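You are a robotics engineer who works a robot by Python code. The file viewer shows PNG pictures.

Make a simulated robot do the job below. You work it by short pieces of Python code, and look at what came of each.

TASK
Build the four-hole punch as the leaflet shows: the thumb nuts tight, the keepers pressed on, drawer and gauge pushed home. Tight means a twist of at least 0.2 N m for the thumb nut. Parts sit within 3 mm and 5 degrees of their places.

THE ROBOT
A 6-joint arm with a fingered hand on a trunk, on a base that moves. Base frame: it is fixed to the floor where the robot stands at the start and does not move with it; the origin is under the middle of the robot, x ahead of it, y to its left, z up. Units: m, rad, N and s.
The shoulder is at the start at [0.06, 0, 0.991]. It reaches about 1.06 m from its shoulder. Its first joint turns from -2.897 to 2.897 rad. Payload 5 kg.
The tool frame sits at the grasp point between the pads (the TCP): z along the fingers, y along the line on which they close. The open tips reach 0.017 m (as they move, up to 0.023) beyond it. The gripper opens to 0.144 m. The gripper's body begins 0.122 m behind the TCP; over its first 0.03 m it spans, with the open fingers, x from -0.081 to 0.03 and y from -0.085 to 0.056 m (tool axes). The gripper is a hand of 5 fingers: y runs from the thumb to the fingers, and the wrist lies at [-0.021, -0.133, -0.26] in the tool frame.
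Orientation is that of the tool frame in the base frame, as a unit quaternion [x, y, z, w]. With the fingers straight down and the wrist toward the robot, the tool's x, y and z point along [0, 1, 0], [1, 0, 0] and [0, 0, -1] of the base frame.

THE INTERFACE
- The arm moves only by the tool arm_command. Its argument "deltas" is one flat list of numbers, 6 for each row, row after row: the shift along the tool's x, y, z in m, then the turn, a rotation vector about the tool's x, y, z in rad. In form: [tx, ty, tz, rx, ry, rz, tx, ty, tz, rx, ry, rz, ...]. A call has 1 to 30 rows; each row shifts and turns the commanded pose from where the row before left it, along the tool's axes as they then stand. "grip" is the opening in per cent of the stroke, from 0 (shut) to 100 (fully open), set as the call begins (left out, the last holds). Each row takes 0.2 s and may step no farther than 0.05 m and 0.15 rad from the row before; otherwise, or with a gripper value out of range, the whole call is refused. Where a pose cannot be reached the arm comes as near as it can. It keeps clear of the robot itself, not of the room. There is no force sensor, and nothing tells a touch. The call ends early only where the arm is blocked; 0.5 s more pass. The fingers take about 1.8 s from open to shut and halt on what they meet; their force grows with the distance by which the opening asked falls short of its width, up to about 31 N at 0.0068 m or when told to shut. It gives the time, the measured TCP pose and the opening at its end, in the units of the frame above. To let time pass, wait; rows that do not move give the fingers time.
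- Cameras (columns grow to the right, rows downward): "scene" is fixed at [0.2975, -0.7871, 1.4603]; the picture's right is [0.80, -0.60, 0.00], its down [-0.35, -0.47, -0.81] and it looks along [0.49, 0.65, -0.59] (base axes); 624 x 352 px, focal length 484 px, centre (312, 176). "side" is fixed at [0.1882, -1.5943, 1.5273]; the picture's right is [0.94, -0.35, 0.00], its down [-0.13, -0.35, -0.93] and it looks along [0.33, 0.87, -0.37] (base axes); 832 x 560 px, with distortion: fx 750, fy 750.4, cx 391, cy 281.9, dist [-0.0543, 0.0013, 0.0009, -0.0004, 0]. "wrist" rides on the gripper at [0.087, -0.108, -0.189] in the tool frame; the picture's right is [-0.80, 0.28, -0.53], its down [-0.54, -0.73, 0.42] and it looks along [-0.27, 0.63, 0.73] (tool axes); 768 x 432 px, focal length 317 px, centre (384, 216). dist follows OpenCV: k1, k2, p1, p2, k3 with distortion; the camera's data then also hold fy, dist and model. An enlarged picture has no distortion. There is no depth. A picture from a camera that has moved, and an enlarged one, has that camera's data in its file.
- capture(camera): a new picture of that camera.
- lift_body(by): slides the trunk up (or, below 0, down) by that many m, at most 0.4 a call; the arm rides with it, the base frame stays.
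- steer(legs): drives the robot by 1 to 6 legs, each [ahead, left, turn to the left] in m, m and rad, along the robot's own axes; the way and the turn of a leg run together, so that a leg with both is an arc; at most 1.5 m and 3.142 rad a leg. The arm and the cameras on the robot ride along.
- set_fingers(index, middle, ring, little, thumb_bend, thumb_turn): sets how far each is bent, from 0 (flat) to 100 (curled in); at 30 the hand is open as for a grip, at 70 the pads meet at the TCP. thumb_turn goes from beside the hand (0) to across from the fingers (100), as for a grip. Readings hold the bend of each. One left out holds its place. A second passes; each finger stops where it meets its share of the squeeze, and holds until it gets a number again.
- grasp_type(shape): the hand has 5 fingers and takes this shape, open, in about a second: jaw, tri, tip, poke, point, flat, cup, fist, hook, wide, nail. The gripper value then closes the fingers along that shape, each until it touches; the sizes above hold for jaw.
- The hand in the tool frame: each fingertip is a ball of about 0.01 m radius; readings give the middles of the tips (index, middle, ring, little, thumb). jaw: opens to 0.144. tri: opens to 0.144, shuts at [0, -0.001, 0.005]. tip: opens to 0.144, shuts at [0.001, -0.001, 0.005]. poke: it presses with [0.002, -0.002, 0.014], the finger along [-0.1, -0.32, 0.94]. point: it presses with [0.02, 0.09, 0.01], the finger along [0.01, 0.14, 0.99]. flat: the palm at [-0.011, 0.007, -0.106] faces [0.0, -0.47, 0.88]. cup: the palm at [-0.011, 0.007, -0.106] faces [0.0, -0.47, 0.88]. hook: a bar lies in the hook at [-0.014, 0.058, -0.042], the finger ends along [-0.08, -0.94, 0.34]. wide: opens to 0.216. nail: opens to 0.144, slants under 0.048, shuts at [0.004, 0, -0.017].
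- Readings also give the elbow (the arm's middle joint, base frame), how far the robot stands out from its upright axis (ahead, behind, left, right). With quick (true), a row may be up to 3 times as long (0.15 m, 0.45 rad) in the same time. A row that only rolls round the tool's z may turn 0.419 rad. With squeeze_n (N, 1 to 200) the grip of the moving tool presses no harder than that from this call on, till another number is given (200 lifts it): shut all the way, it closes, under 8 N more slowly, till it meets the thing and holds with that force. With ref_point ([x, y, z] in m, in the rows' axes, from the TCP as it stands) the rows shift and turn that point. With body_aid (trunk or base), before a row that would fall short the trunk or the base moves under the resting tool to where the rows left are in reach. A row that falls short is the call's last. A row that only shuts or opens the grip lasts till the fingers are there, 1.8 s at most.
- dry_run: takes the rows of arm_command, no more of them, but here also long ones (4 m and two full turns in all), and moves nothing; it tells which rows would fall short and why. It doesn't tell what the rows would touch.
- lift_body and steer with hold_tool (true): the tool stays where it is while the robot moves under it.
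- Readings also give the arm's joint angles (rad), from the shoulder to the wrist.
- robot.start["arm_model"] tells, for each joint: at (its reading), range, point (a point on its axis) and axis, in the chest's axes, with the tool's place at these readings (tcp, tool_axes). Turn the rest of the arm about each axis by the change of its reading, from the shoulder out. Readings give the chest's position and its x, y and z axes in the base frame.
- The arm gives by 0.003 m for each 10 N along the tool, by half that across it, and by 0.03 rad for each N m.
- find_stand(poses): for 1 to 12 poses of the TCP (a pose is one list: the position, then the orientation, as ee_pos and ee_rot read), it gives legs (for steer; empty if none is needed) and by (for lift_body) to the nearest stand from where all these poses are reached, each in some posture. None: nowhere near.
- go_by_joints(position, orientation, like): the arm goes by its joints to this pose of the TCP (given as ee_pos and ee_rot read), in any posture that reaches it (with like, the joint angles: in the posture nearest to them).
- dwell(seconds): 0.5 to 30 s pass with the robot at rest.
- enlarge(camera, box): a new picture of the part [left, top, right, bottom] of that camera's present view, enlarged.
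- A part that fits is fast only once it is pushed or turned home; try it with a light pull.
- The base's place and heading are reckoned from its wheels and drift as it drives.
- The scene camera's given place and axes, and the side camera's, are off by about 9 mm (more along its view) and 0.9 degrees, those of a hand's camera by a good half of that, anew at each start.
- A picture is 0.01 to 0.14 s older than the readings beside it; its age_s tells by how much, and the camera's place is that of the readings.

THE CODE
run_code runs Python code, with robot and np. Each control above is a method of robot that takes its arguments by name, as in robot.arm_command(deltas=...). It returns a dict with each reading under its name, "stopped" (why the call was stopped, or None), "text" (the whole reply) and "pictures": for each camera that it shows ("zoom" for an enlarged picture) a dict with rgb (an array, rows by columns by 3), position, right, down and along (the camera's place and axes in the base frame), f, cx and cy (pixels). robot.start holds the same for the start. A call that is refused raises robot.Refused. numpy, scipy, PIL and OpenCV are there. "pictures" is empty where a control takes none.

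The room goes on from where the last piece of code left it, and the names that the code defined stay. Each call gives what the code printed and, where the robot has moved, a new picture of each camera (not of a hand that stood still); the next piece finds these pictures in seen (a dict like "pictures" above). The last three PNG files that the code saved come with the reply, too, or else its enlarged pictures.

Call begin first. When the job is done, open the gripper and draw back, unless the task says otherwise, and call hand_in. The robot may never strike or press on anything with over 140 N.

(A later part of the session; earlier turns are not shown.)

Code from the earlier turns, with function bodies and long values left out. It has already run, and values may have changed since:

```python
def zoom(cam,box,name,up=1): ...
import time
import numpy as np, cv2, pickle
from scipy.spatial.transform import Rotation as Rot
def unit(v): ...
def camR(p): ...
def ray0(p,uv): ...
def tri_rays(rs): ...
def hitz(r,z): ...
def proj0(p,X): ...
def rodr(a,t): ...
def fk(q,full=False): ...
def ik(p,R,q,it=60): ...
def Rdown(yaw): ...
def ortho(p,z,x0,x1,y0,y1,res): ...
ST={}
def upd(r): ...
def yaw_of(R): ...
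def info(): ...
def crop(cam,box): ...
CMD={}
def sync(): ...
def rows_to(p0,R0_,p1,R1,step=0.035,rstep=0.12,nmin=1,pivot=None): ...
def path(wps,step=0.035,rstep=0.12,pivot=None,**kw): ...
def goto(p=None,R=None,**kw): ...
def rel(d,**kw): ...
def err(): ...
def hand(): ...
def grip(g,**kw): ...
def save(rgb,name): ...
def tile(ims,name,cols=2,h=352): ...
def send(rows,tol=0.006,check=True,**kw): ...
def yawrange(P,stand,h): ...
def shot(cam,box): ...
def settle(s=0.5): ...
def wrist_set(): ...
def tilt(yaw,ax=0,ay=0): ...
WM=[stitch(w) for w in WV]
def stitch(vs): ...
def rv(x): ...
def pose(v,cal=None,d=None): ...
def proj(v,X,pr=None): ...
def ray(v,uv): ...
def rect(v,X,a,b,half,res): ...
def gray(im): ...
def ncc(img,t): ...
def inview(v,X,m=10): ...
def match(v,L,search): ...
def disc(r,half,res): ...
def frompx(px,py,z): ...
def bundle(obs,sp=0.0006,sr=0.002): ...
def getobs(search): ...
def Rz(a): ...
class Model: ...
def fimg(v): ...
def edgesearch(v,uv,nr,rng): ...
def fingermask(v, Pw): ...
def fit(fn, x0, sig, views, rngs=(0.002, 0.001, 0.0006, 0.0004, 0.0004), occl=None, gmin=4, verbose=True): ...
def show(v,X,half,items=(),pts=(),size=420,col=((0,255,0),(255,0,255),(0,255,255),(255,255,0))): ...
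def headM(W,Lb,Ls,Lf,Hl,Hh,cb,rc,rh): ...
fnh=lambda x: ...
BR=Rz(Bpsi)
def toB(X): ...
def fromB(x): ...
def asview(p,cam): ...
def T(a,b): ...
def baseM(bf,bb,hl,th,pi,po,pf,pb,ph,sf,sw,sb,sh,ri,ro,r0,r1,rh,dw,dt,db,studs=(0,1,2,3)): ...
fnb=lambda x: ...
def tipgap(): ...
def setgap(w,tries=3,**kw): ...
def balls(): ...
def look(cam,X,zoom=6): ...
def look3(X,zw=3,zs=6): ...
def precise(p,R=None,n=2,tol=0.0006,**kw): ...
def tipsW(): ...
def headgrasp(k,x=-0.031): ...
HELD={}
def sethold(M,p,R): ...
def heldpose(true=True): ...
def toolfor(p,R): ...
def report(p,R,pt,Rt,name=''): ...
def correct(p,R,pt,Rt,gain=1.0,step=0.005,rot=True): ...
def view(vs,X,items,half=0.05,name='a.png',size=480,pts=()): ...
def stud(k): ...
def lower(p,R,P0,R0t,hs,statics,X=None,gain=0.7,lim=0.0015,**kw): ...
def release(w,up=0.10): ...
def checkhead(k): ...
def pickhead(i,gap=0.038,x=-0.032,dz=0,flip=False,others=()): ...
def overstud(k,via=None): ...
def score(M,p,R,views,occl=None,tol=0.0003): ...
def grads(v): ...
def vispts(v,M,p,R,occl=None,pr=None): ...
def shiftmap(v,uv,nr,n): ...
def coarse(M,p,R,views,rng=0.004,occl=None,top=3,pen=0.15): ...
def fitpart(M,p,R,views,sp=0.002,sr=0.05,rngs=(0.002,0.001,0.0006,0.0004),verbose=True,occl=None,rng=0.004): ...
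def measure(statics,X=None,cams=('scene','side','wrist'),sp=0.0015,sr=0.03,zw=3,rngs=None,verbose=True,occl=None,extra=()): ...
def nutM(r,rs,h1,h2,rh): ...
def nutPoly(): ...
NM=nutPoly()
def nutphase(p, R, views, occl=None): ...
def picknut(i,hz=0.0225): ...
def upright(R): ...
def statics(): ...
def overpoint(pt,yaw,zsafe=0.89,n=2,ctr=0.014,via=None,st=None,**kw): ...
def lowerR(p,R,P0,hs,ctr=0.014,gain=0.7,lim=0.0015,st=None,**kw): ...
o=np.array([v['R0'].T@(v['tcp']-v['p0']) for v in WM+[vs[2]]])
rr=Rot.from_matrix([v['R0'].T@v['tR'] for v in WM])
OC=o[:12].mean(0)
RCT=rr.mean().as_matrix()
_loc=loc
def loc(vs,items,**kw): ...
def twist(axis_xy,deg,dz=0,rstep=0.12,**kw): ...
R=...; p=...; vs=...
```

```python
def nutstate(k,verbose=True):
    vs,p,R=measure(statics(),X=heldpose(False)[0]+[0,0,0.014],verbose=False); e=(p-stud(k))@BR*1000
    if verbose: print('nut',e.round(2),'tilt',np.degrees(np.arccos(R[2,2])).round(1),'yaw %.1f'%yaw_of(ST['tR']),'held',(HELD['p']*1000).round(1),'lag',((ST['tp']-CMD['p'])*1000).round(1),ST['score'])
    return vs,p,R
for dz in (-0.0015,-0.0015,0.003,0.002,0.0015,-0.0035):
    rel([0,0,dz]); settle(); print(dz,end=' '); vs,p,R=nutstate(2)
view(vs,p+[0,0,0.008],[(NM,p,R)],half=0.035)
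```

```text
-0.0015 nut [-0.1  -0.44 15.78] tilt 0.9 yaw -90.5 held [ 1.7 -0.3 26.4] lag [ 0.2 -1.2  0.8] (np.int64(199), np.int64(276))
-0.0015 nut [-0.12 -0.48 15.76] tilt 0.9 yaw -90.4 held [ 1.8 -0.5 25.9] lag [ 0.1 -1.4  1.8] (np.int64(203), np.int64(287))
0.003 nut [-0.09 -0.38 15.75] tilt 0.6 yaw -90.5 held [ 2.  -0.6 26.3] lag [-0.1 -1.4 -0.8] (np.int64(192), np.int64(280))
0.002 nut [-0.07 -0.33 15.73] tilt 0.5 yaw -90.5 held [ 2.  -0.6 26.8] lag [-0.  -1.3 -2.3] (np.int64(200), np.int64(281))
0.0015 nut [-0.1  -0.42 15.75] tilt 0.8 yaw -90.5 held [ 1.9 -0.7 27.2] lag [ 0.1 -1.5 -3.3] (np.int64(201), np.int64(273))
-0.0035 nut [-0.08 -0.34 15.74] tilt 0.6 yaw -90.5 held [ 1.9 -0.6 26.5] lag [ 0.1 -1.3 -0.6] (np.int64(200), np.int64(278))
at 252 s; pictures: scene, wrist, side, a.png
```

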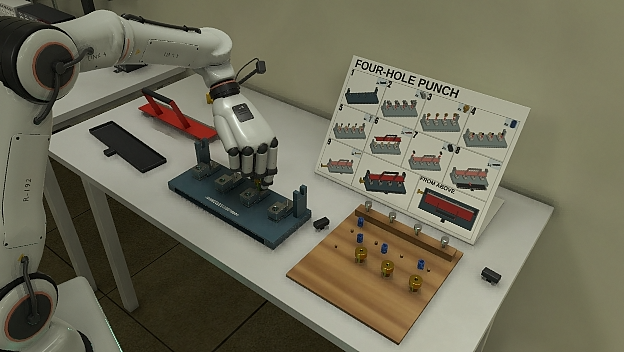

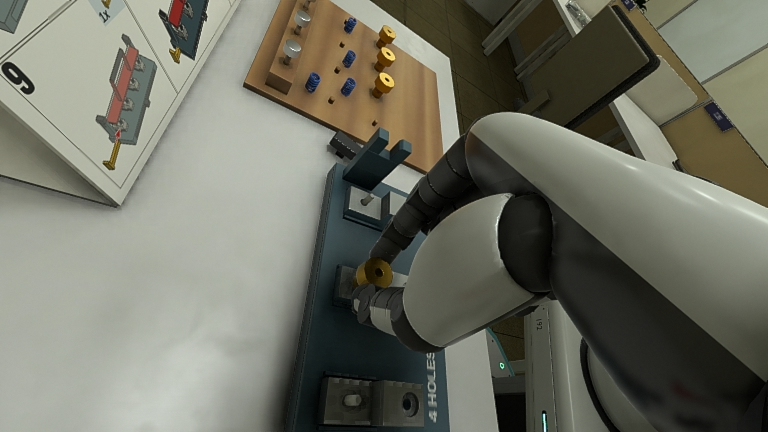

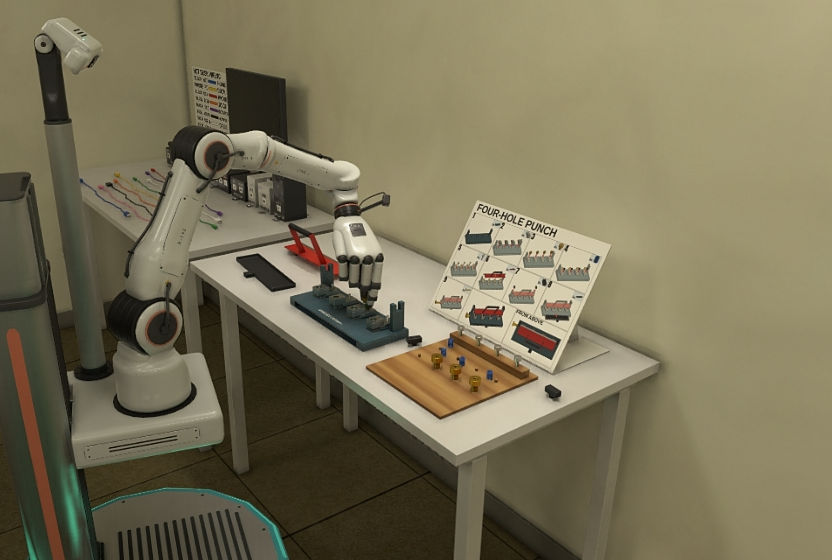

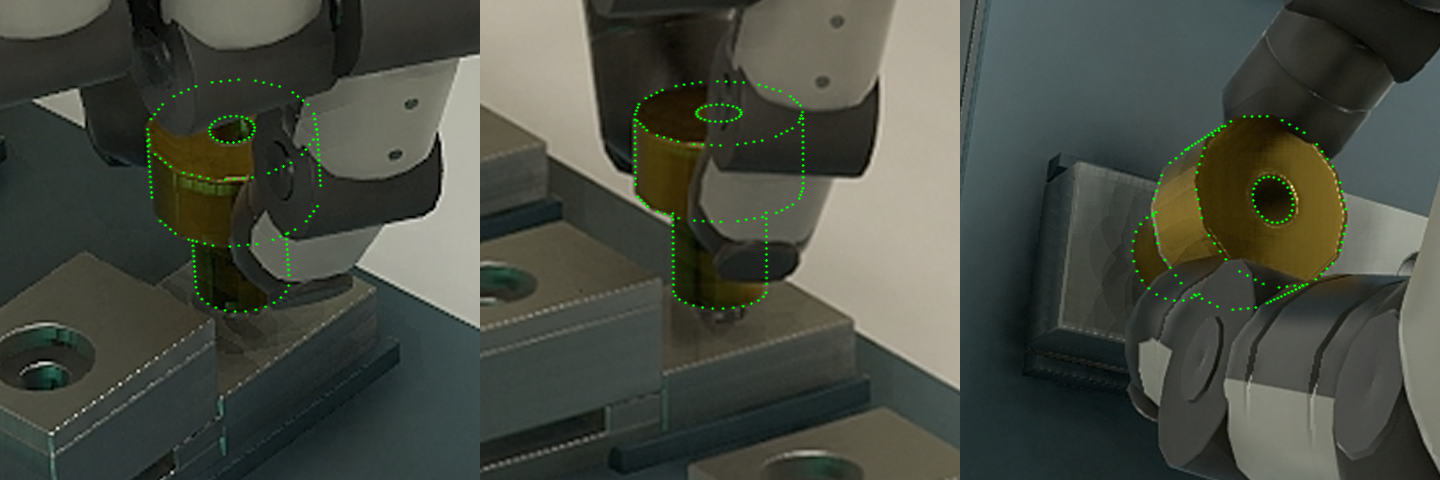

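```python
lib = r'''
BIAS=np.array([0,-0.001,-0.0005])
def nutpose(k,yaw,zc,tx=0,ty=0):
    # tool pose whose pinch centre lies on the stud's axis, zc above the base top
    R=tilt(yaw,tx,ty); return stud(k)+[0,0,zc]-R@np.array([0.0005,-0.001,0.0045])-BIAS,R
PIV=[0.0005,-0.001,0.0045]
def stroke(k,y0,y1,zc,sq=10,gap=0.033,tx=0,ty=0,dz=-0.0002,opn=True,rstep=0.12):
    goto(*nutpose(k,y0,zc,tx,ty),pivot=PIV)
    grip(0,squeeze_n=sq); f0=ST['r']['fingertips']
    goto(*nutpose(k,y1,zc+dz,tx,ty),pivot=PIV,rstep=rstep); f1=ST['r']['fingertips']; w=ST['r']['gripper_width']
    if opn: grip(gap/0.144*100)
    return w,f1[0],f1[4]
def nutlook(k,h,verbose=True):
    settle(); P=stud(k)+[0,0,h]; vs=look3(P+[0,0,0.014]); ex=[shot('wrist',[128,144,384,288]),shot('wrist',[128,288,384,432])]
    for v in ex: v['balls']=balls()
    loc(vs[2:]+ex,statics(),occl=[(NM,P,np.eye(3))],verbose=False)
    ph,q=nutphase(P,np.eye(3),vs,statics())
    p,R=fitpart(NM,P,Rz(np.radians(ph)),vs,sp=0.001,sr=[0.005,0.005,0.03],rng=0.002,occl=statics(),verbose=False)
    ph,q=nutphase(p,np.eye(3),vs,statics()); e=(p-stud(k))@BR*1000
    if verbose: print('nut',e.round(2),'phase %.1f (%.3f) fit %.1f'%(ph,q,np.degrees(np.arctan2(R[1,0],R[0,0]))%30),'yaw %.2f cmd %.2f'%(yaw_of(ST['tR']),yaw_of(CMD['R'])),'in tool',(ST['tR'].T@(p+[0,0,0.022]-ST['tp'])*1000).round(1),'lag',((ST['tp']-CMD['p'])*1000).round(1),'%d/%d'%ST['score'])
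    return vs,p,R,e[2]/1000,ph
def tilt(yaw,ax=0,ay=0): return Rdown(np.radians(yaw))@Rot.from_rotvec(np.radians([ax,ay,0])).as_matrix()
'''
open('lib15.py','w').write(lib); exec(lib)
twist(CMD['p']+CMD['R']@HELD['p'],-15); grip(0.033/0.144*100); settle(); hand()
vs,p,R,h,ph=nutlook(2,0.0157)
t0=time.time()
for n in range(3):
    print(stroke(2,-45,-105,h+0.022)); vs,p,R,h,ph=nutlook(2,h)
print(time.time()-t0)
view(vs,p+[0,0,0.014],[(NM,p,R)],half=0.035)
```

```text
w 0.0333 bend [60.0, 93.0, 95.0, 96.0, 61.0, 100.0] idx [-0.0006, 0.0275, 0.0053] mid [-0.0135, -0.0061, -0.0682] th [0.0003, -0.028, 0.0039]
nut [ 0.06  0.05 15.83] phase 20.8 (0.080) fit 21.0 yaw -105.14 cmd -105.00 in tool [2.2 0.2 3.3] lag [-0.4 -0.6 -1.7] 146/193
(0.0194, [0.0009, 0.0184, 0.0066], [-0.0003, -0.0201, 0.0044])
nut [-0.03 -0.3  15.5 ] phase 0.9 (0.066) fit 1.9 yaw -105.36 cmd -105.00 in tool [ 0.7 -0.9  5.1] lag [-0.1 -1.1 -0. ] 170/217
(0.0186, [0.0009, 0.0189, 0.0061], [0.0007, -0.0206, 0.0041])
nut [ 0.16 -0.04 15.48] phase 13.3 (0.106) fit 13.6 yaw -105.17 cmd -105.00 in tool [ 0.7 -0.8  4.5] lag [-0.  -0.8 -0.4] 162/208
(0.0199, [0.0015, 0.0182, 0.0056], [-0.0007, -0.0222, 0.0037])
nut [ 0.12  0.03 15.28] phase 23.5 (0.071) fit 24.2 yaw -105.24 cmd -105.00 in tool [ 0.9 -1.3  5.1] lag [-0.3 -1.1  0.1] 162/239
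50.60375905036926
at 280 s; pictures: scene, wrist, side, a.png
```

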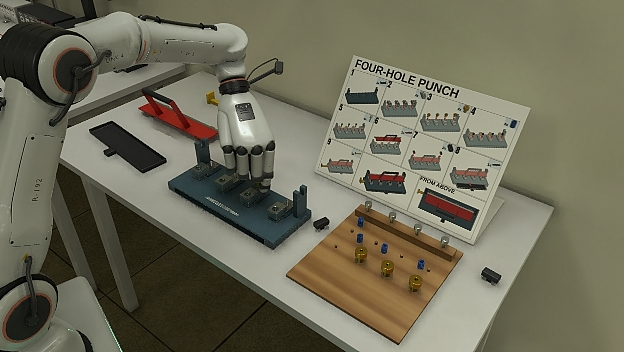

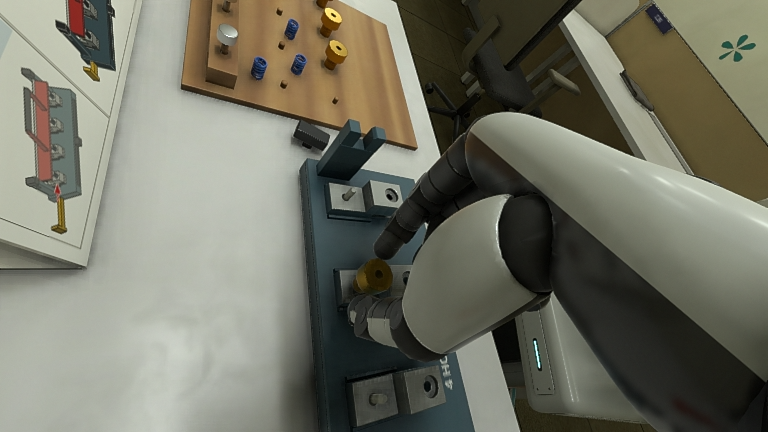

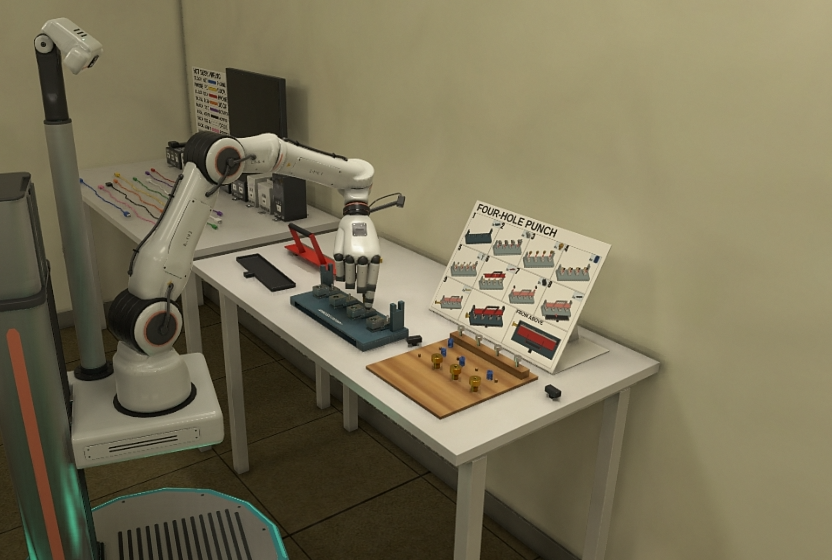

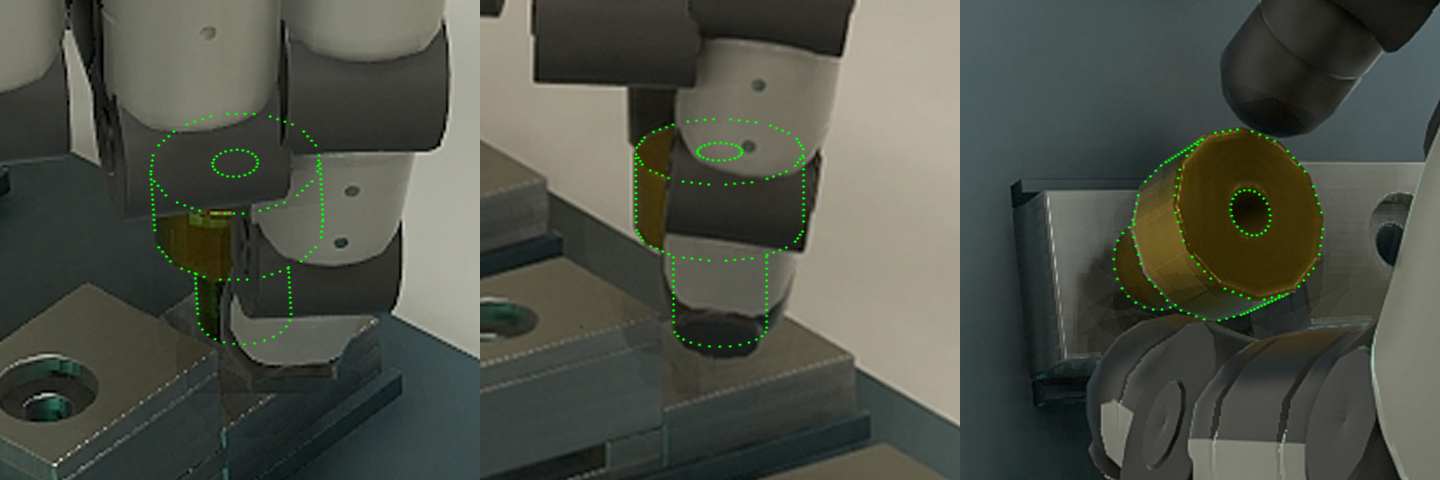

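```python
t0=time.time()
for b in range(3):
    for n in range(5):
        o_=stroke(2,-45,-105,h+0.022-0.00015*n)
    print(o_); vs,p,R,h,ph=nutlook(2,h-0.0007)
print(time.time()-t0)
view(vs,p+[0,0,0.014],[(NM,p,R)],half=0.035)
```

```text
(0.022, [0.0005, 0.0188, 0.0049], [-0.0012, -0.0229, 0.0045])
nut [-0.01 -0.11 14.51] phase 21.7 (0.047) fit 22.6 yaw -105.18 cmd -105.00 in tool [ 1.5 -1.3  6.1] lag [-1.1 -1.1  1.1] 161/220
(0.0199, [0.0011, 0.0181, 0.0062], [-0.0002, -0.0221, 0.0035])
nut [ 0.09 -0.03 13.72] phase 10.8 (0.077) fit 11.3 yaw -105.21 cmd -105.00 in tool [ 1.4 -2.1  6.8] lag [-1.  -1.9  1.8] 179/213
(0.0199, [0.0015, 0.0172, 0.005], [0.0005, -0.0209, 0.0036])
nut [ 0.01 -0.19 12.94] phase 4.5 (0.056) fit 4.4 yaw -105.20 cmd -105.00 in tool [ 1.9 -2.9  7.1] lag [-1.8 -2.7  2.2] 174/211
141.10349535942078
at 394 s; pictures: scene, wrist, side, a.png
```

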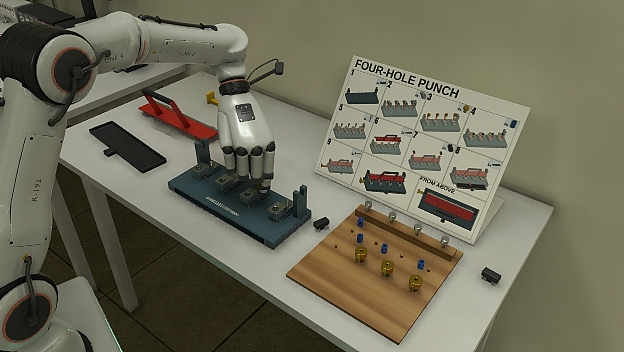

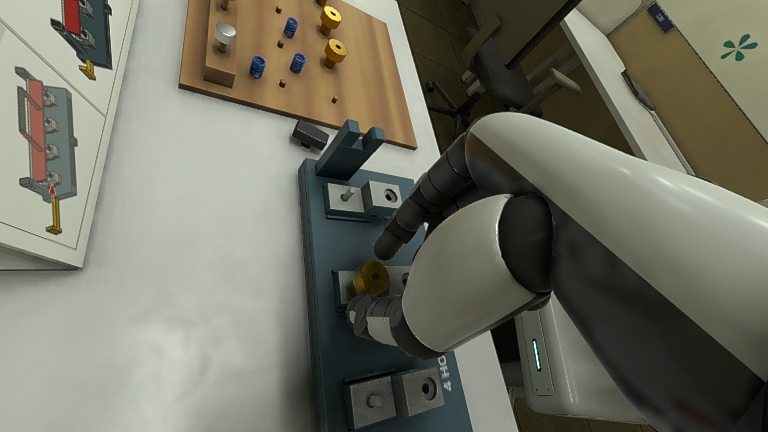

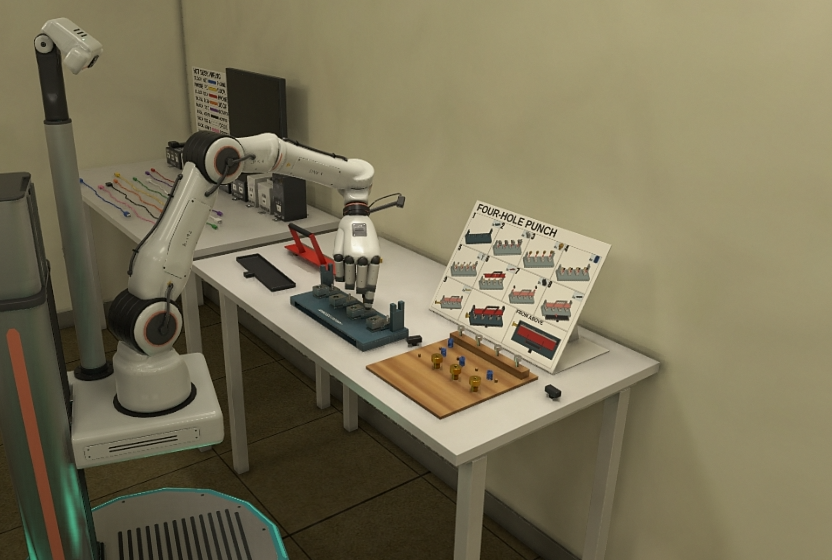

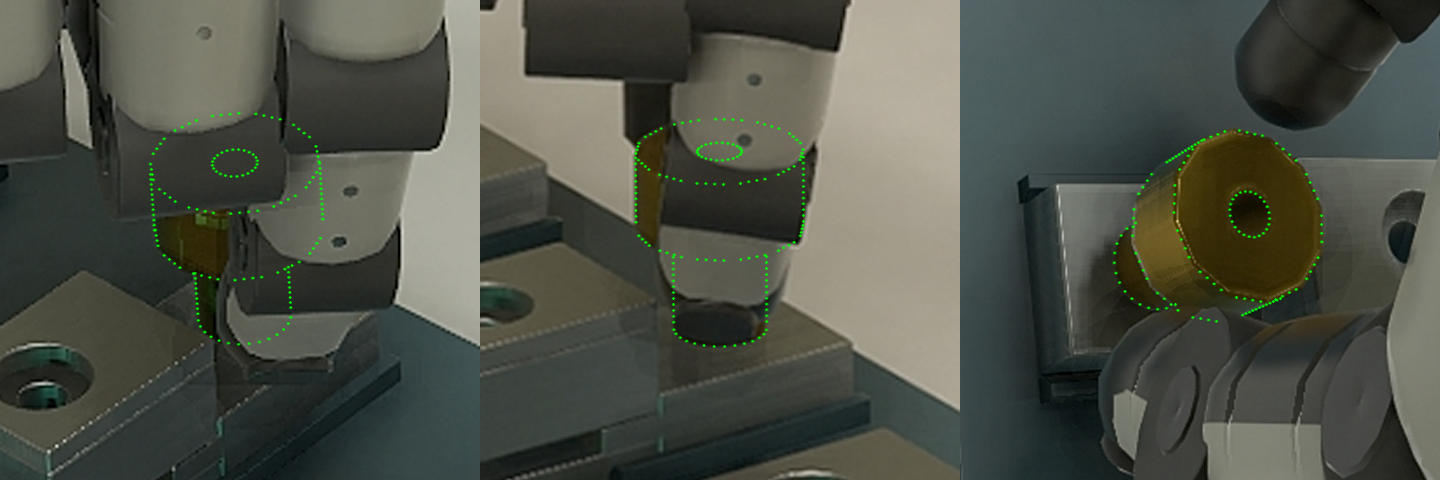

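```python
BIAS=np.zeros(3)
def resync(): CMD['p']=ST['tp'].copy(); CMD['R']=ST['tR'].copy()
resync()
for n in range(4): o_=stroke(2,-45,-105,h+0.022-0.00015*n)
vs,p,R,h,ph=nutlook(2,h-0.0006); resync()
for n in range(4):
    print(stroke(2,-45,-105,h+0.022)); vs,p,R,h,ph=nutlook(2,h-0.0001); resync()
view(vs,p+[0,0,0.014],[(NM,p,R)],half=0.035)
```

```text
nut [ 0.07 -0.09 12.4 ] phase 0.3 (0.072) fit 1.5 yaw -104.97 cmd -105.00 in tool [ 0.3 -1.3  5. ] lag [ 0.2 -0.4  0.6] 163/225
(0.0214, [0.0018, 0.0192, 0.0065], [0.0007, -0.0208, 0.0025])
nut [ 0.18  0.02 12.34] phase 29.0 (0.061) fit 29.8 yaw -104.99 cmd -105.00 in tool [ 0.9 -0.5  4.3] lag [-0.1  0.6 -0.1] 173/214
(0.019, [0.0008, 0.0194, 0.0063], [-0.0002, -0.0203, 0.004])
nut [ 0.07 -0.12 12.01] phase 2.7 (0.063) fit 3.5 yaw -105.32 cmd -105.00 in tool [ 1.3 -0.4  5.1] lag [-0.5  0.7  0.5] 170/216
(0.022, [0.0009, 0.0196, 0.0045], [0.001, -0.0212, 0.0036])
nut [ 0.15  0.04 12.07] phase 13.3 (0.079) fit 13.6 yaw -104.79 cmd -105.00 in tool [ 0.4 -0.6  4.1] lag [ 0.3  0.4 -0.1] 182/215
(0.0202, [0.0006, 0.0191, 0.0058], [-0.001, -0.0215, 0.0039])
nut [ 0.11 -0.04 11.99] phase 4.6 (0.083) fit 5.7 yaw -105.09 cmd -105.00 in tool [ 0.2 -0.9  4.2] lag [ 0.4 -0.  -0.2] 180/222
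at 454 s; pictures: scene, wrist, side, a.png
```

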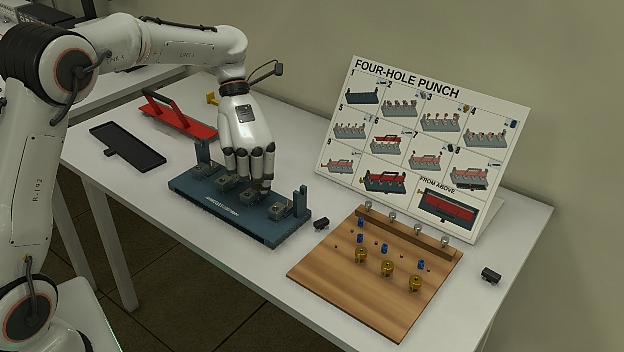

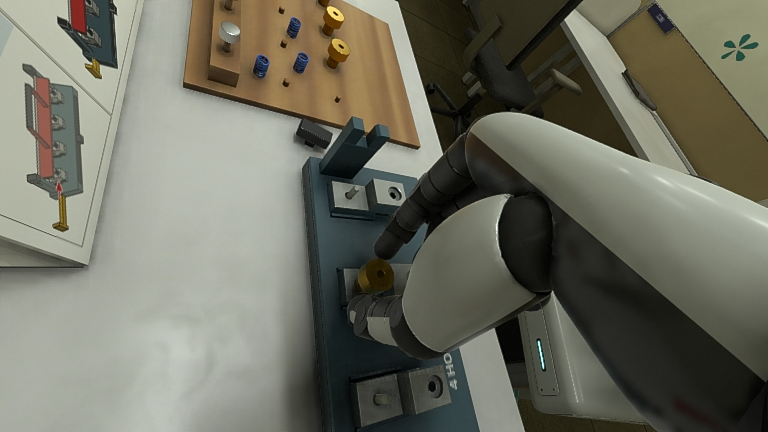

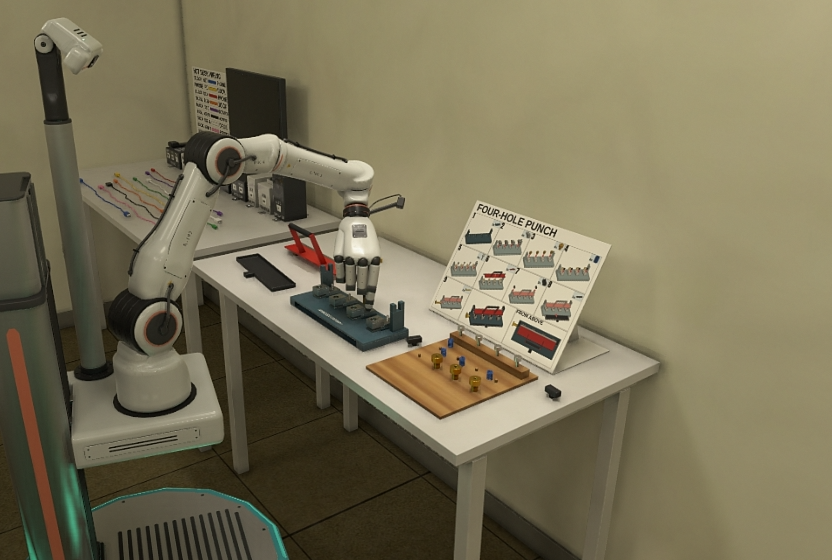

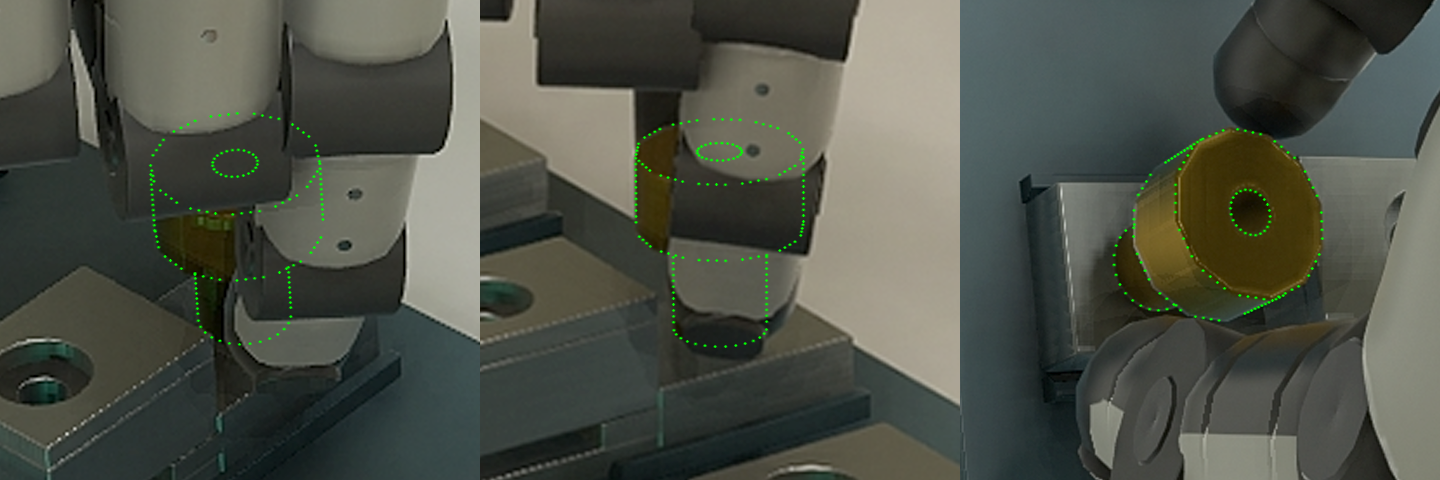

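```python
def short(k,yc,zc,sq,deg=20,**kw):
    global h,ph,vs,p,R
    ph0=ph; o_=stroke(k,yc+deg/2,yc-deg/2,zc,sq=sq,rstep=0.06,**kw); vs,p,R,h,ph=nutlook(k,h); resync()
    print('   sq',sq,'turned %.1f'%((ph0-ph+5)%30-5),o_)
    return (ph0-ph+5)%30-5
for n in range(3): short(2,-75,0.034,10)
save(np.zeros((8,8,3)),'a.png')
```

```text
nut [ 0.06 -0.09 11.84] phase 22.1 (0.084) fit 22.2 yaw -84.79 cmd -85.00 in tool [ 0.3 -0.6  4.3] lag [ 0.2  0.4 -0.1] 252/341
   sq 10 turned 12.4 (0.0176, [0.0016, 0.0188, 0.0057], [-0.0008, -0.02, 0.0037])
nut [ 0.11  0.03 11.84] phase 16.5 (0.073) fit 16.6 yaw -85.26 cmd -85.00 in tool [ 1.1 -0.5  4.8] lag [-0.6  0.4  0.3] 257/347
   sq 10 turned 5.6 (0.0188, [0.0015, 0.0178, 0.0067], [-0.0024, -0.021, 0.0039])
nut [ 0.07 -0.06 11.83] phase 16.3 (0.079) fit 16.2 yaw -84.77 cmd -85.00 in tool [ 1.2 -2.1  5.5] lag [-0.6 -1.2  1. ] 247/340
   sq 10 turned 0.2 (0.0194, [0.0008, 0.0175, 0.006], [0.0004, -0.0221, 0.0038])
at 473 s; pictures: scene, wrist, side, a.png
```

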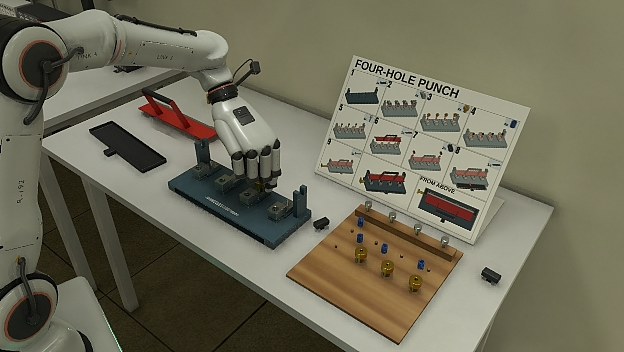

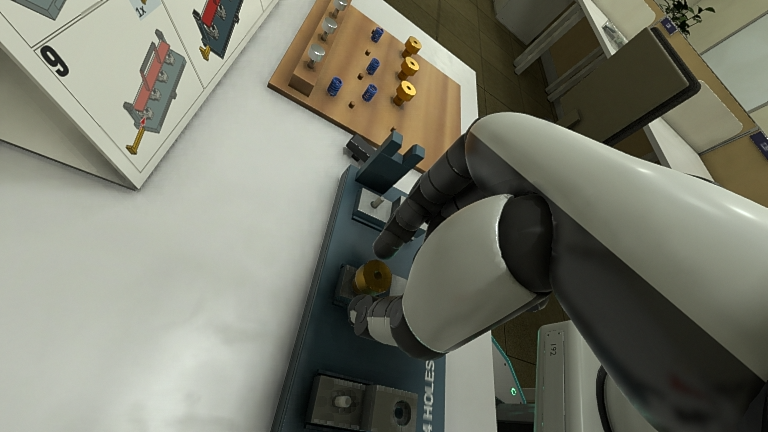

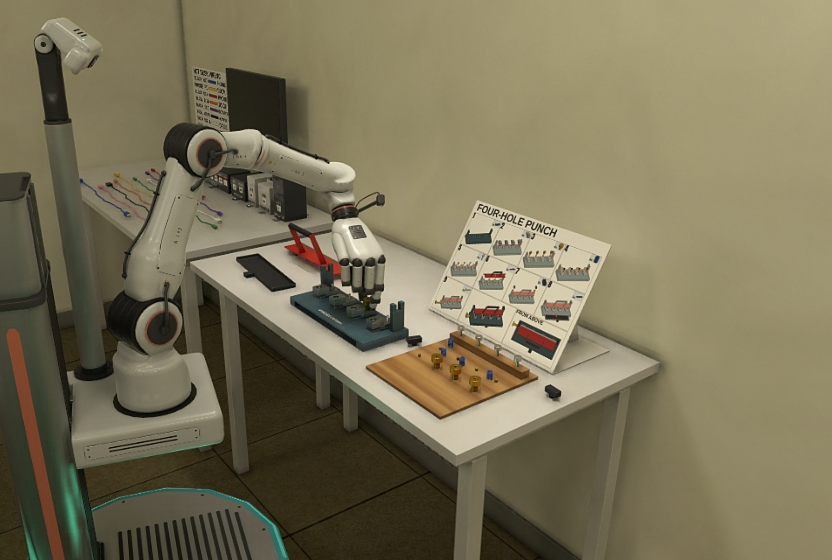

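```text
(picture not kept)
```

```python
rel([0,0,0.015]); goto(*nutpose(2,25,0.050,8),pivot=PIV); vs,p,R,h,ph=nutlook(2,h); resync()
goto(*nutpose(2,25,0.039,8),pivot=PIV); vs,p,R,h,ph=nutlook(2,h); resync()
grip(0,squeeze_n=30); vs1,p,R,h,ph=nutlook(2,h); hand()
goto(*nutpose(2,5,0.039,8),pivot=PIV,rstep=0.06); vs2,p,R,h,ph=nutlook(2,h); hand()
grip(0.033/0.144*100); vs,p,R,h,ph=nutlook(2,h); resync()
tile([show(v,p+[0,0,0.024],0.04,size=450) for v in vs1+vs2],'a.png',3,450)
```

```text
nut [-0.33 -0.49 12.09] phase 16.7 (0.092) fit 16.5 yaw 24.82 cmd 25.00 in tool [-0.4  1.6 19.8] lag [-1.   0.2 -0.4] 308/369
nut [-0.23 -0.36 12.05] phase 16.7 (0.090) fit 16.5 yaw 24.93 cmd 25.00 in tool [-0.3 -1.4  9.9] lag [0.6 0.8 0.4] 282/350
nut [-0.24 -0.36 12.  ] phase 22.2 (0.057) fit 21.7 yaw 24.74 cmd 24.93 in tool [ 0.3 -1.5 10.4] lag [ 0.4 -0.4  0.4] 229/315
w 0.0173 bend [66.0, 100.0, 100.0, 100.0, 64.0, 100.0] idx [0.0007, 0.0174, 0.005] mid [-0.012, -0.0044, -0.0818] th [0.0001, -0.0222, 0.0043]
nut [-0.23 -0.33 11.96] phase 18.1 (0.051) fit 17.7 yaw 5.00 cmd 5.00 in tool [ 0.8 -1.3 10.4] lag [ 1.  -0.6  0.8] 265/340
w 0.0172 bend [66.0, 100.0, 100.0, 100.0, 64.0, 100.0] idx [0.0045, 0.016, 0.0059] mid [-0.0121, -0.0035, -0.0827] th [-0.0018, -0.0213, 0.003]
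nut [-0.08 -0.16 11.88] phase 18.0 (0.082) fit 17.6 yaw 5.09 cmd 5.00 in tool [ 0.8 -1.2  8.9] lag [ 0.8 -0.5 -0.9] 335/382
at 486 s; pictures: scene, wrist, side, a.png
```

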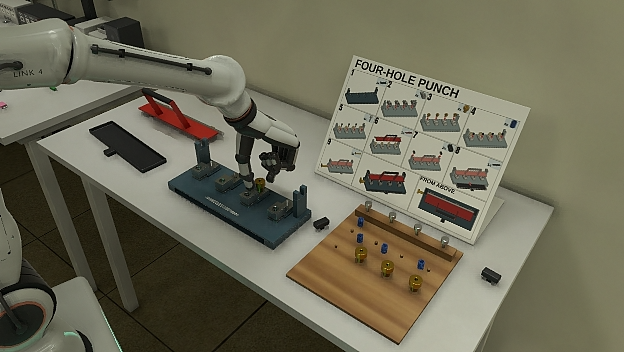

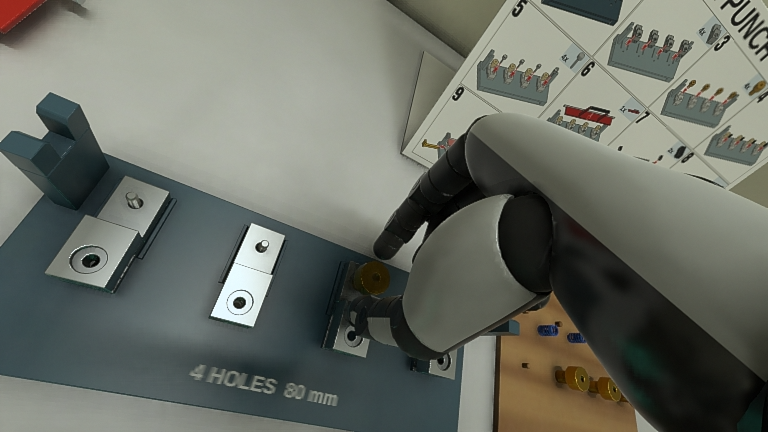

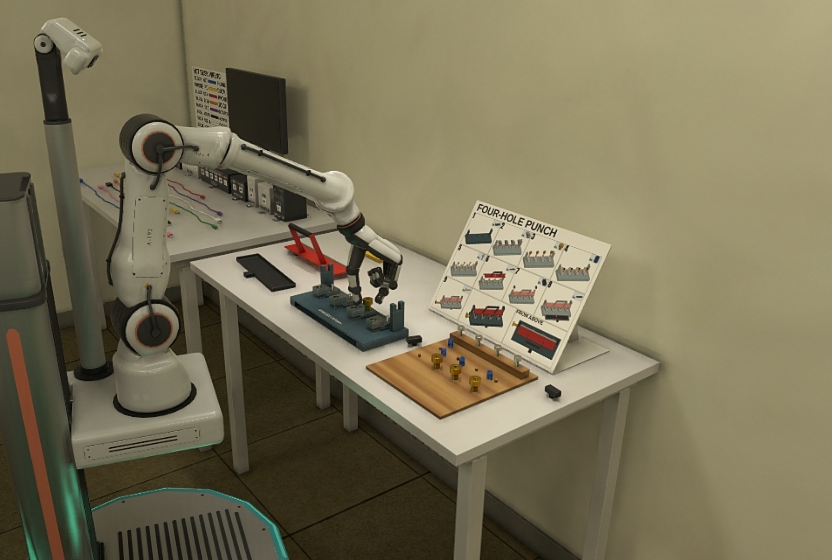

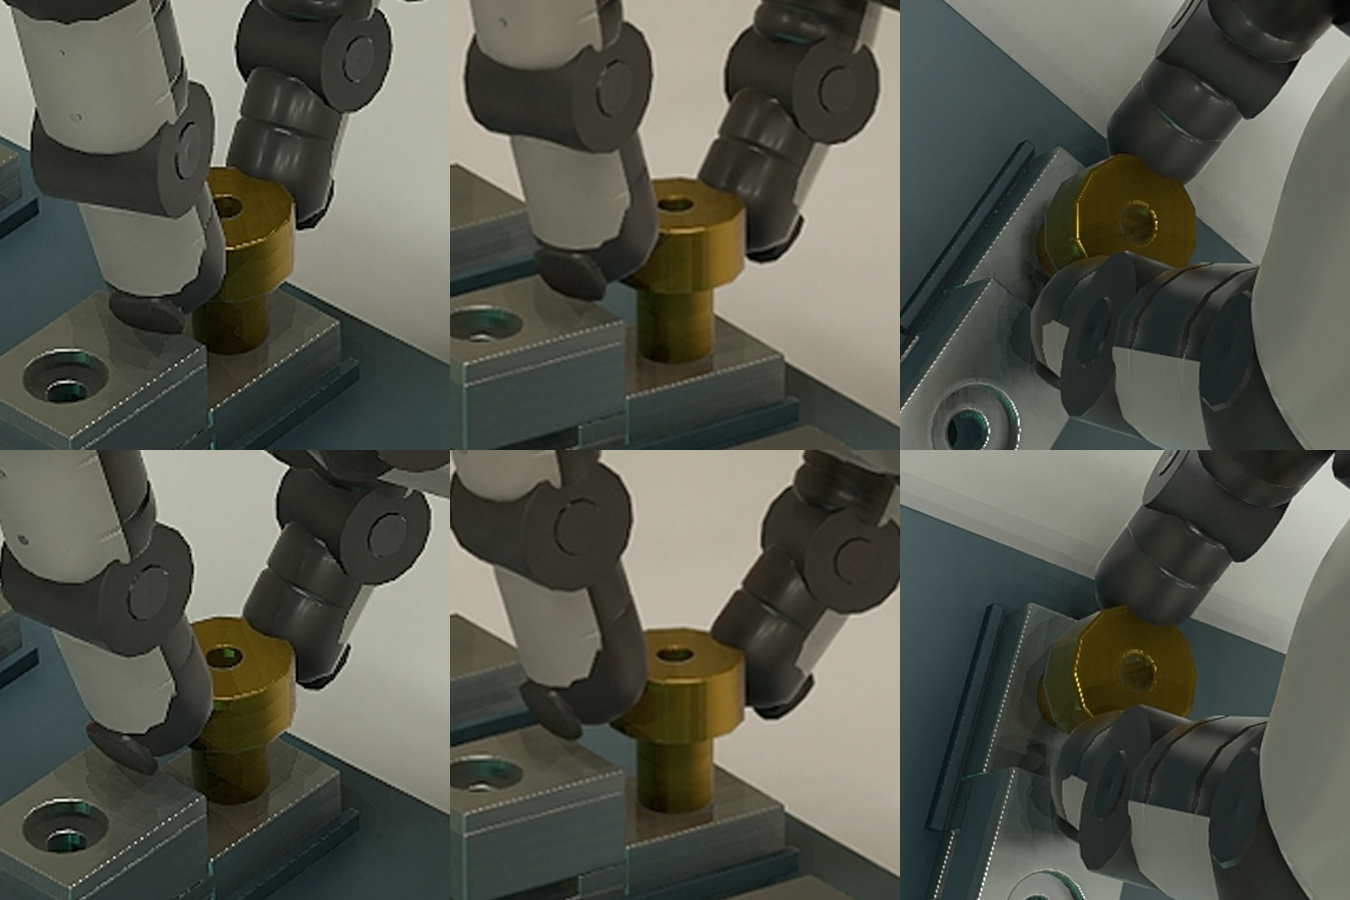

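```python
def handloc():
    settle(); ex=[shot('wrist',b) for b in ([128,144,384,288],[128,288,384,432],[256,200,512,344],[256,56,512,200])]
    for v in ex: v['balls']=balls()
    return ex
def probe(k,h,ph0=None):
    ex=handloc(); P=stud(k)+[0,0,h]; loc(ex,statics(),occl=[(NM,P,np.eye(3))],verbose=False,sr=0.003)
    v=look('wrist',P+[0,0,0.02],6); v['d']=ex[0]['d']; v2=look('scene',P+[0,0,0.02],6)
    ph,q=nutphase(P,np.eye(3),[v,v2],statics()); f=np.array(ST['r']['fingertips'])*1000
    a=np.degrees(Rot.from_matrix(ST['tR']@CMD['R'].T).as_rotvec())
    print('cmd %.0f  anglelag'%yaw_of(CMD['R']),a.round(2),'lag',((ST['tp']-CMD['p'])*1000).round(1),'phase %.1f (%.3f)'%(ph,q),'idx',f[0],'mid',f[1],'th',f[4])
    return ph,v
rel([0,0,0.012]); goto(*nutpose(2,-42,0.048),pivot=PIV); goto(*nutpose(2,-42,0.034),pivot=PIV); vs,p,R,h,ph=nutlook(2,0.012); resync()
print('free'); goto(*nutpose(2,-42,0.034),pivot=PIV)
for y in (-54,-66,-78,-90,-102): goto(*nutpose(2,y,0.034),pivot=PIV,rstep=0.06); probe(2,0.0119)
print('loaded'); goto(*nutpose(2,-42,0.034),pivot=PIV); grip(0,squeeze_n=200); probe(2,0.0119); ims=[]
for y in (-54,-66,-78): goto(*nutpose(2,y,0.034),pivot=PIV,rstep=0.06); ims.append(show(probe(2,0.0119)[1],stud(2)+[0,0,0.034],0.025))
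tile(ims,'a.png',3,420)
```

```text
nut [ 0.02 -0.02 11.75] phase 17.4 (0.089) fit 17.6 yaw -42.03 cmd -42.00 in tool [0.4 0.1 5.3] lag [-0.7  0.8  0.6] 358/441
free
cmd -54  anglelag [ 0.22 -0.28 -0.02] lag [ 0.4 -0.7 -0.2] phase 17.3 (0.137) idx [ 0.1 27.6  5.8] mid [-11.9  -4.9 -67.2] th [ -0.4 -27.    3.7]
cmd -66  anglelag [ 0.1  -0.21  0.13] lag [ 0.1 -1.9 -0.3] phase 17.6 (0.124) idx [ 0.1 27.6  5.8] mid [-11.9  -4.9 -67.2] th [ -0.4 -27.    3.7]
cmd -78  anglelag [0.37 0.05 0.1 ] lag [ 0.2 -2.  -0.1] phase 17.3 (0.153) idx [ 0.1 27.6  5.8] mid [-11.9  -4.9 -67.2] th [ -0.4 -27.    3.7]
cmd -90  anglelag [ 0.07 -0.09  0.1 ] lag [-0.2 -2.3 -0.6] phase 17.4 (0.119) idx [ 0.1 27.6  5.8] mid [-11.9  -4.9 -67.2] th [ -0.4 -27.    3.7]
cmd -102  anglelag [ 0.16 -0.14  0.17] lag [-0.7 -1.9 -1.1] phase 17.5 (0.132) idx [ 0.1 27.6  5.8] mid [-11.9  -4.9 -67.2] th [ -0.4 -27.    3.7]
loaded
cmd -42  anglelag [ 0.   -0.04 -0.17] lag [-0.5 -1.9 -0.5] phase 16.6 (0.128) idx [ 1.6 17.4  5.9] mid [-12.   -4.7 -81.1] th [  1.4 -20.8   3.8]
cmd -54  anglelag [-0.16 -0.11  0.23] lag [-0.6 -1.7 -0.2] phase 10.7 (0.110) idx [ 1.6 17.4  5.9] mid [-11.7  -2.9 -84. ] th [ -1.8 -21.4   3.6]
cmd -66  anglelag [ 0.04 -0.02  0.25] lag [-1.1 -2.2 -0.5] phase 27.8 (0.092) idx [ 2.1 15.4  6.2] mid [-11.7  -2.9 -84. ] th [  0.3 -21.7   4.1]
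cmd -78  anglelag [ 0.39 -0.03  0.3 ] lag [-1.5 -1.8 -0.4] phase 15.4 (0.107) idx [ 2.1 15.4  6.2] mid [-11.7  -2.9 -84. ] th [  0.3 -21.7   4.1]
at 509 s; pictures: scene, wrist, side, a.png
```

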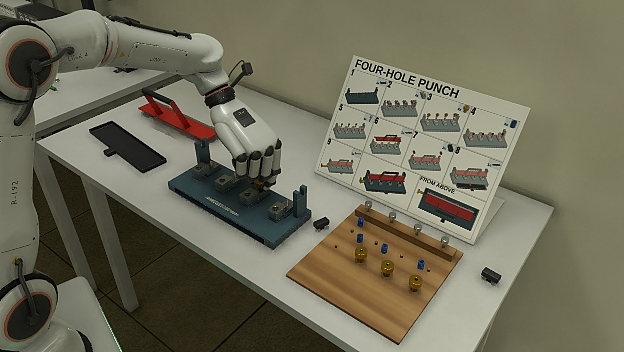

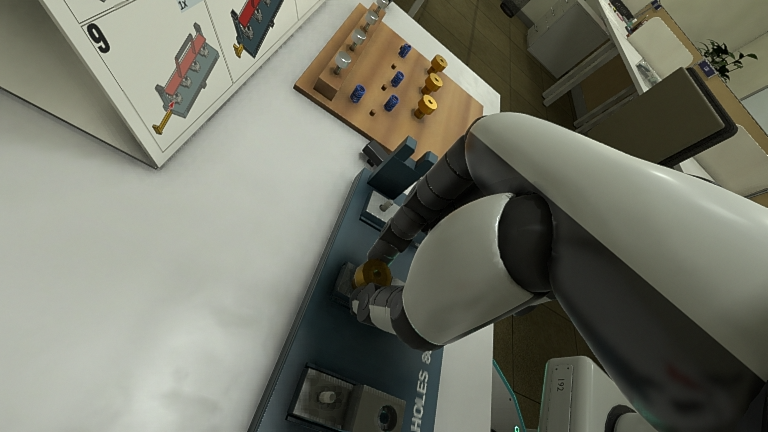

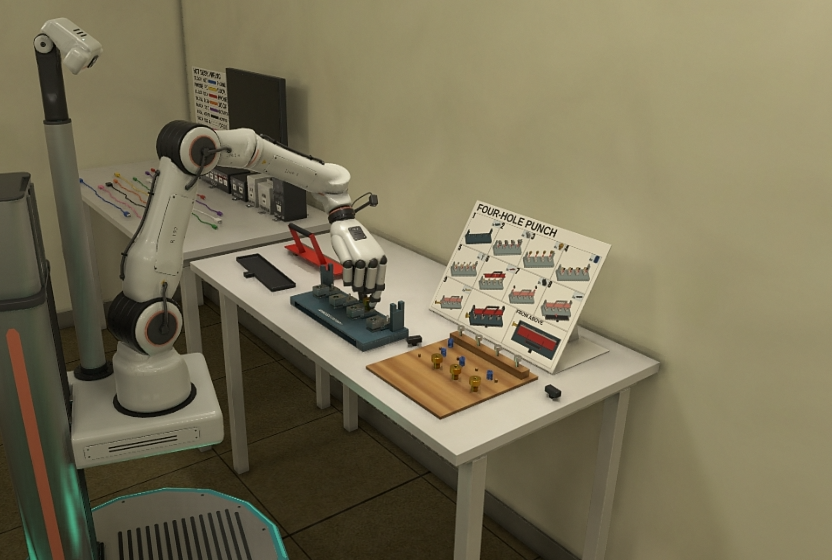

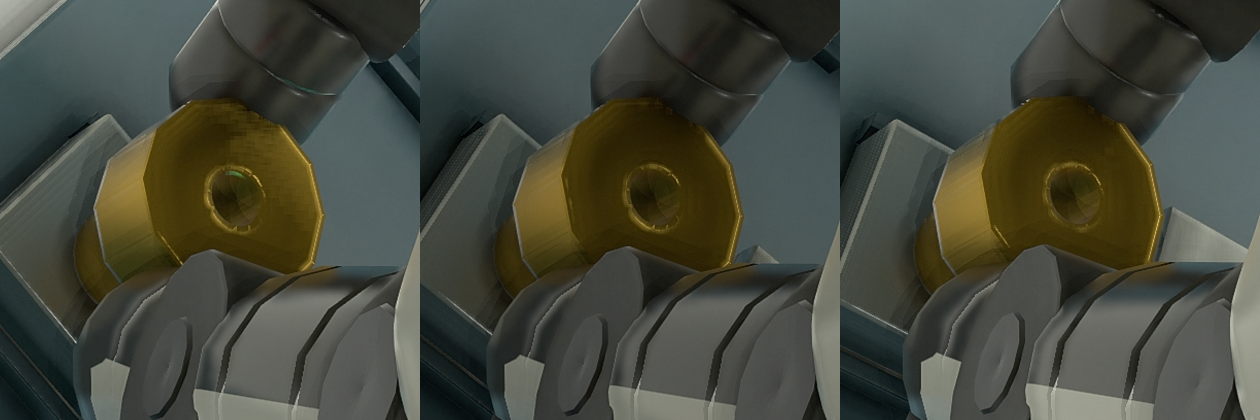

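```python
ims=[]
for y in (-90,-102): goto(*nutpose(2,y,0.034),pivot=PIV,rstep=0.06); ph,v=probe(2,0.0119); ims.append(show(v,stud(2)+[0,0,0.034],0.025))
grip(0.033/0.144*100); vs,p,R,h,ph=nutlook(2,0.0119); resync()
y0=ph+30*np.round((-45-ph)/30)
goto(*nutpose(2,y0,0.034),pivot=PIV); grip(0,squeeze_n=200); probe(2,0.0119)
for y in y0-12*np.arange(1,5): goto(*nutpose(2,y,0.034),pivot=PIV,rstep=0.06); ph,v=probe(2,0.0119); ims.append(show(v,stud(2)+[0,0,0.034],0.025))
tile(ims,'a.png',3,360)
```

```text
cmd -90  anglelag [0.46 0.03 0.3 ] lag [-1.9 -1.9 -0.5] phase 4.6 (0.086) idx [ 3.  15.5  6.1] mid [-11.7  -2.9 -84. ] th [  0.3 -22.2   4.5]
cmd -102  anglelag [ 0.23 -0.01  0.64] lag [-2.6 -1.3 -0.6] phase 18.9 (0.089) idx [ 1.4 16.2  5.5] mid [-11.7  -2.9 -84. ] th [  2.7 -22.2   5.9]
nut [ 0.04 -0.16 11.87] phase 18.3 (0.098) fit 18.8 yaw -101.71 cmd -102.00 in tool [ 0.6 -4.4  4.2] lag [-0.7 -3.4 -0.5] 158/212
cmd -42  anglelag [-0.35  0.08 -0.57] lag [-0.3  0.2 -0.1] phase 18.5 (0.115) idx [ 0.7 17.4  6. ] mid [-12.2  -4.4 -80.6] th [  1.1 -19.8   3.8]
cmd -54  anglelag [-0.52 -0.25 -0.21] lag [ 0.8  0.9 -0.1] phase 18.3 (0.103) idx [ 1.2 17.   5.1] mid [-12.3  -2.2 -83.1] th [ -3.3 -20.5   3.3]
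cmd -66  anglelag [-0.1   0.36 -0.15] lag [-0.4 -0.3  0.2] phase 15.6 (0.121) idx [ 3.9 17.2  4.4] mid [-12.3  -2.2 -83.1] th [ -3.2 -20.2   3.3]
cmd -78  anglelag [-0.37  0.12  0.58] lag [-1.6 -0.7 -0.2] phase 4.5 (0.115) idx [ 5.4 16.8  4.6] mid [-12.3  -2.2 -83.1] th [ -1.5 -20.1   3.6]
cmd -90  anglelag [-0.28  0.04  0.46] lag [-2.  -0.4 -0.3] phase 21.6 (0.110) idx [ 5.4 16.8  4.6] mid [-12.3  -2.2 -83.1] th [  0.7 -20.8   3.9]
at 525 s; pictures: scene, wrist, side, a.png
```

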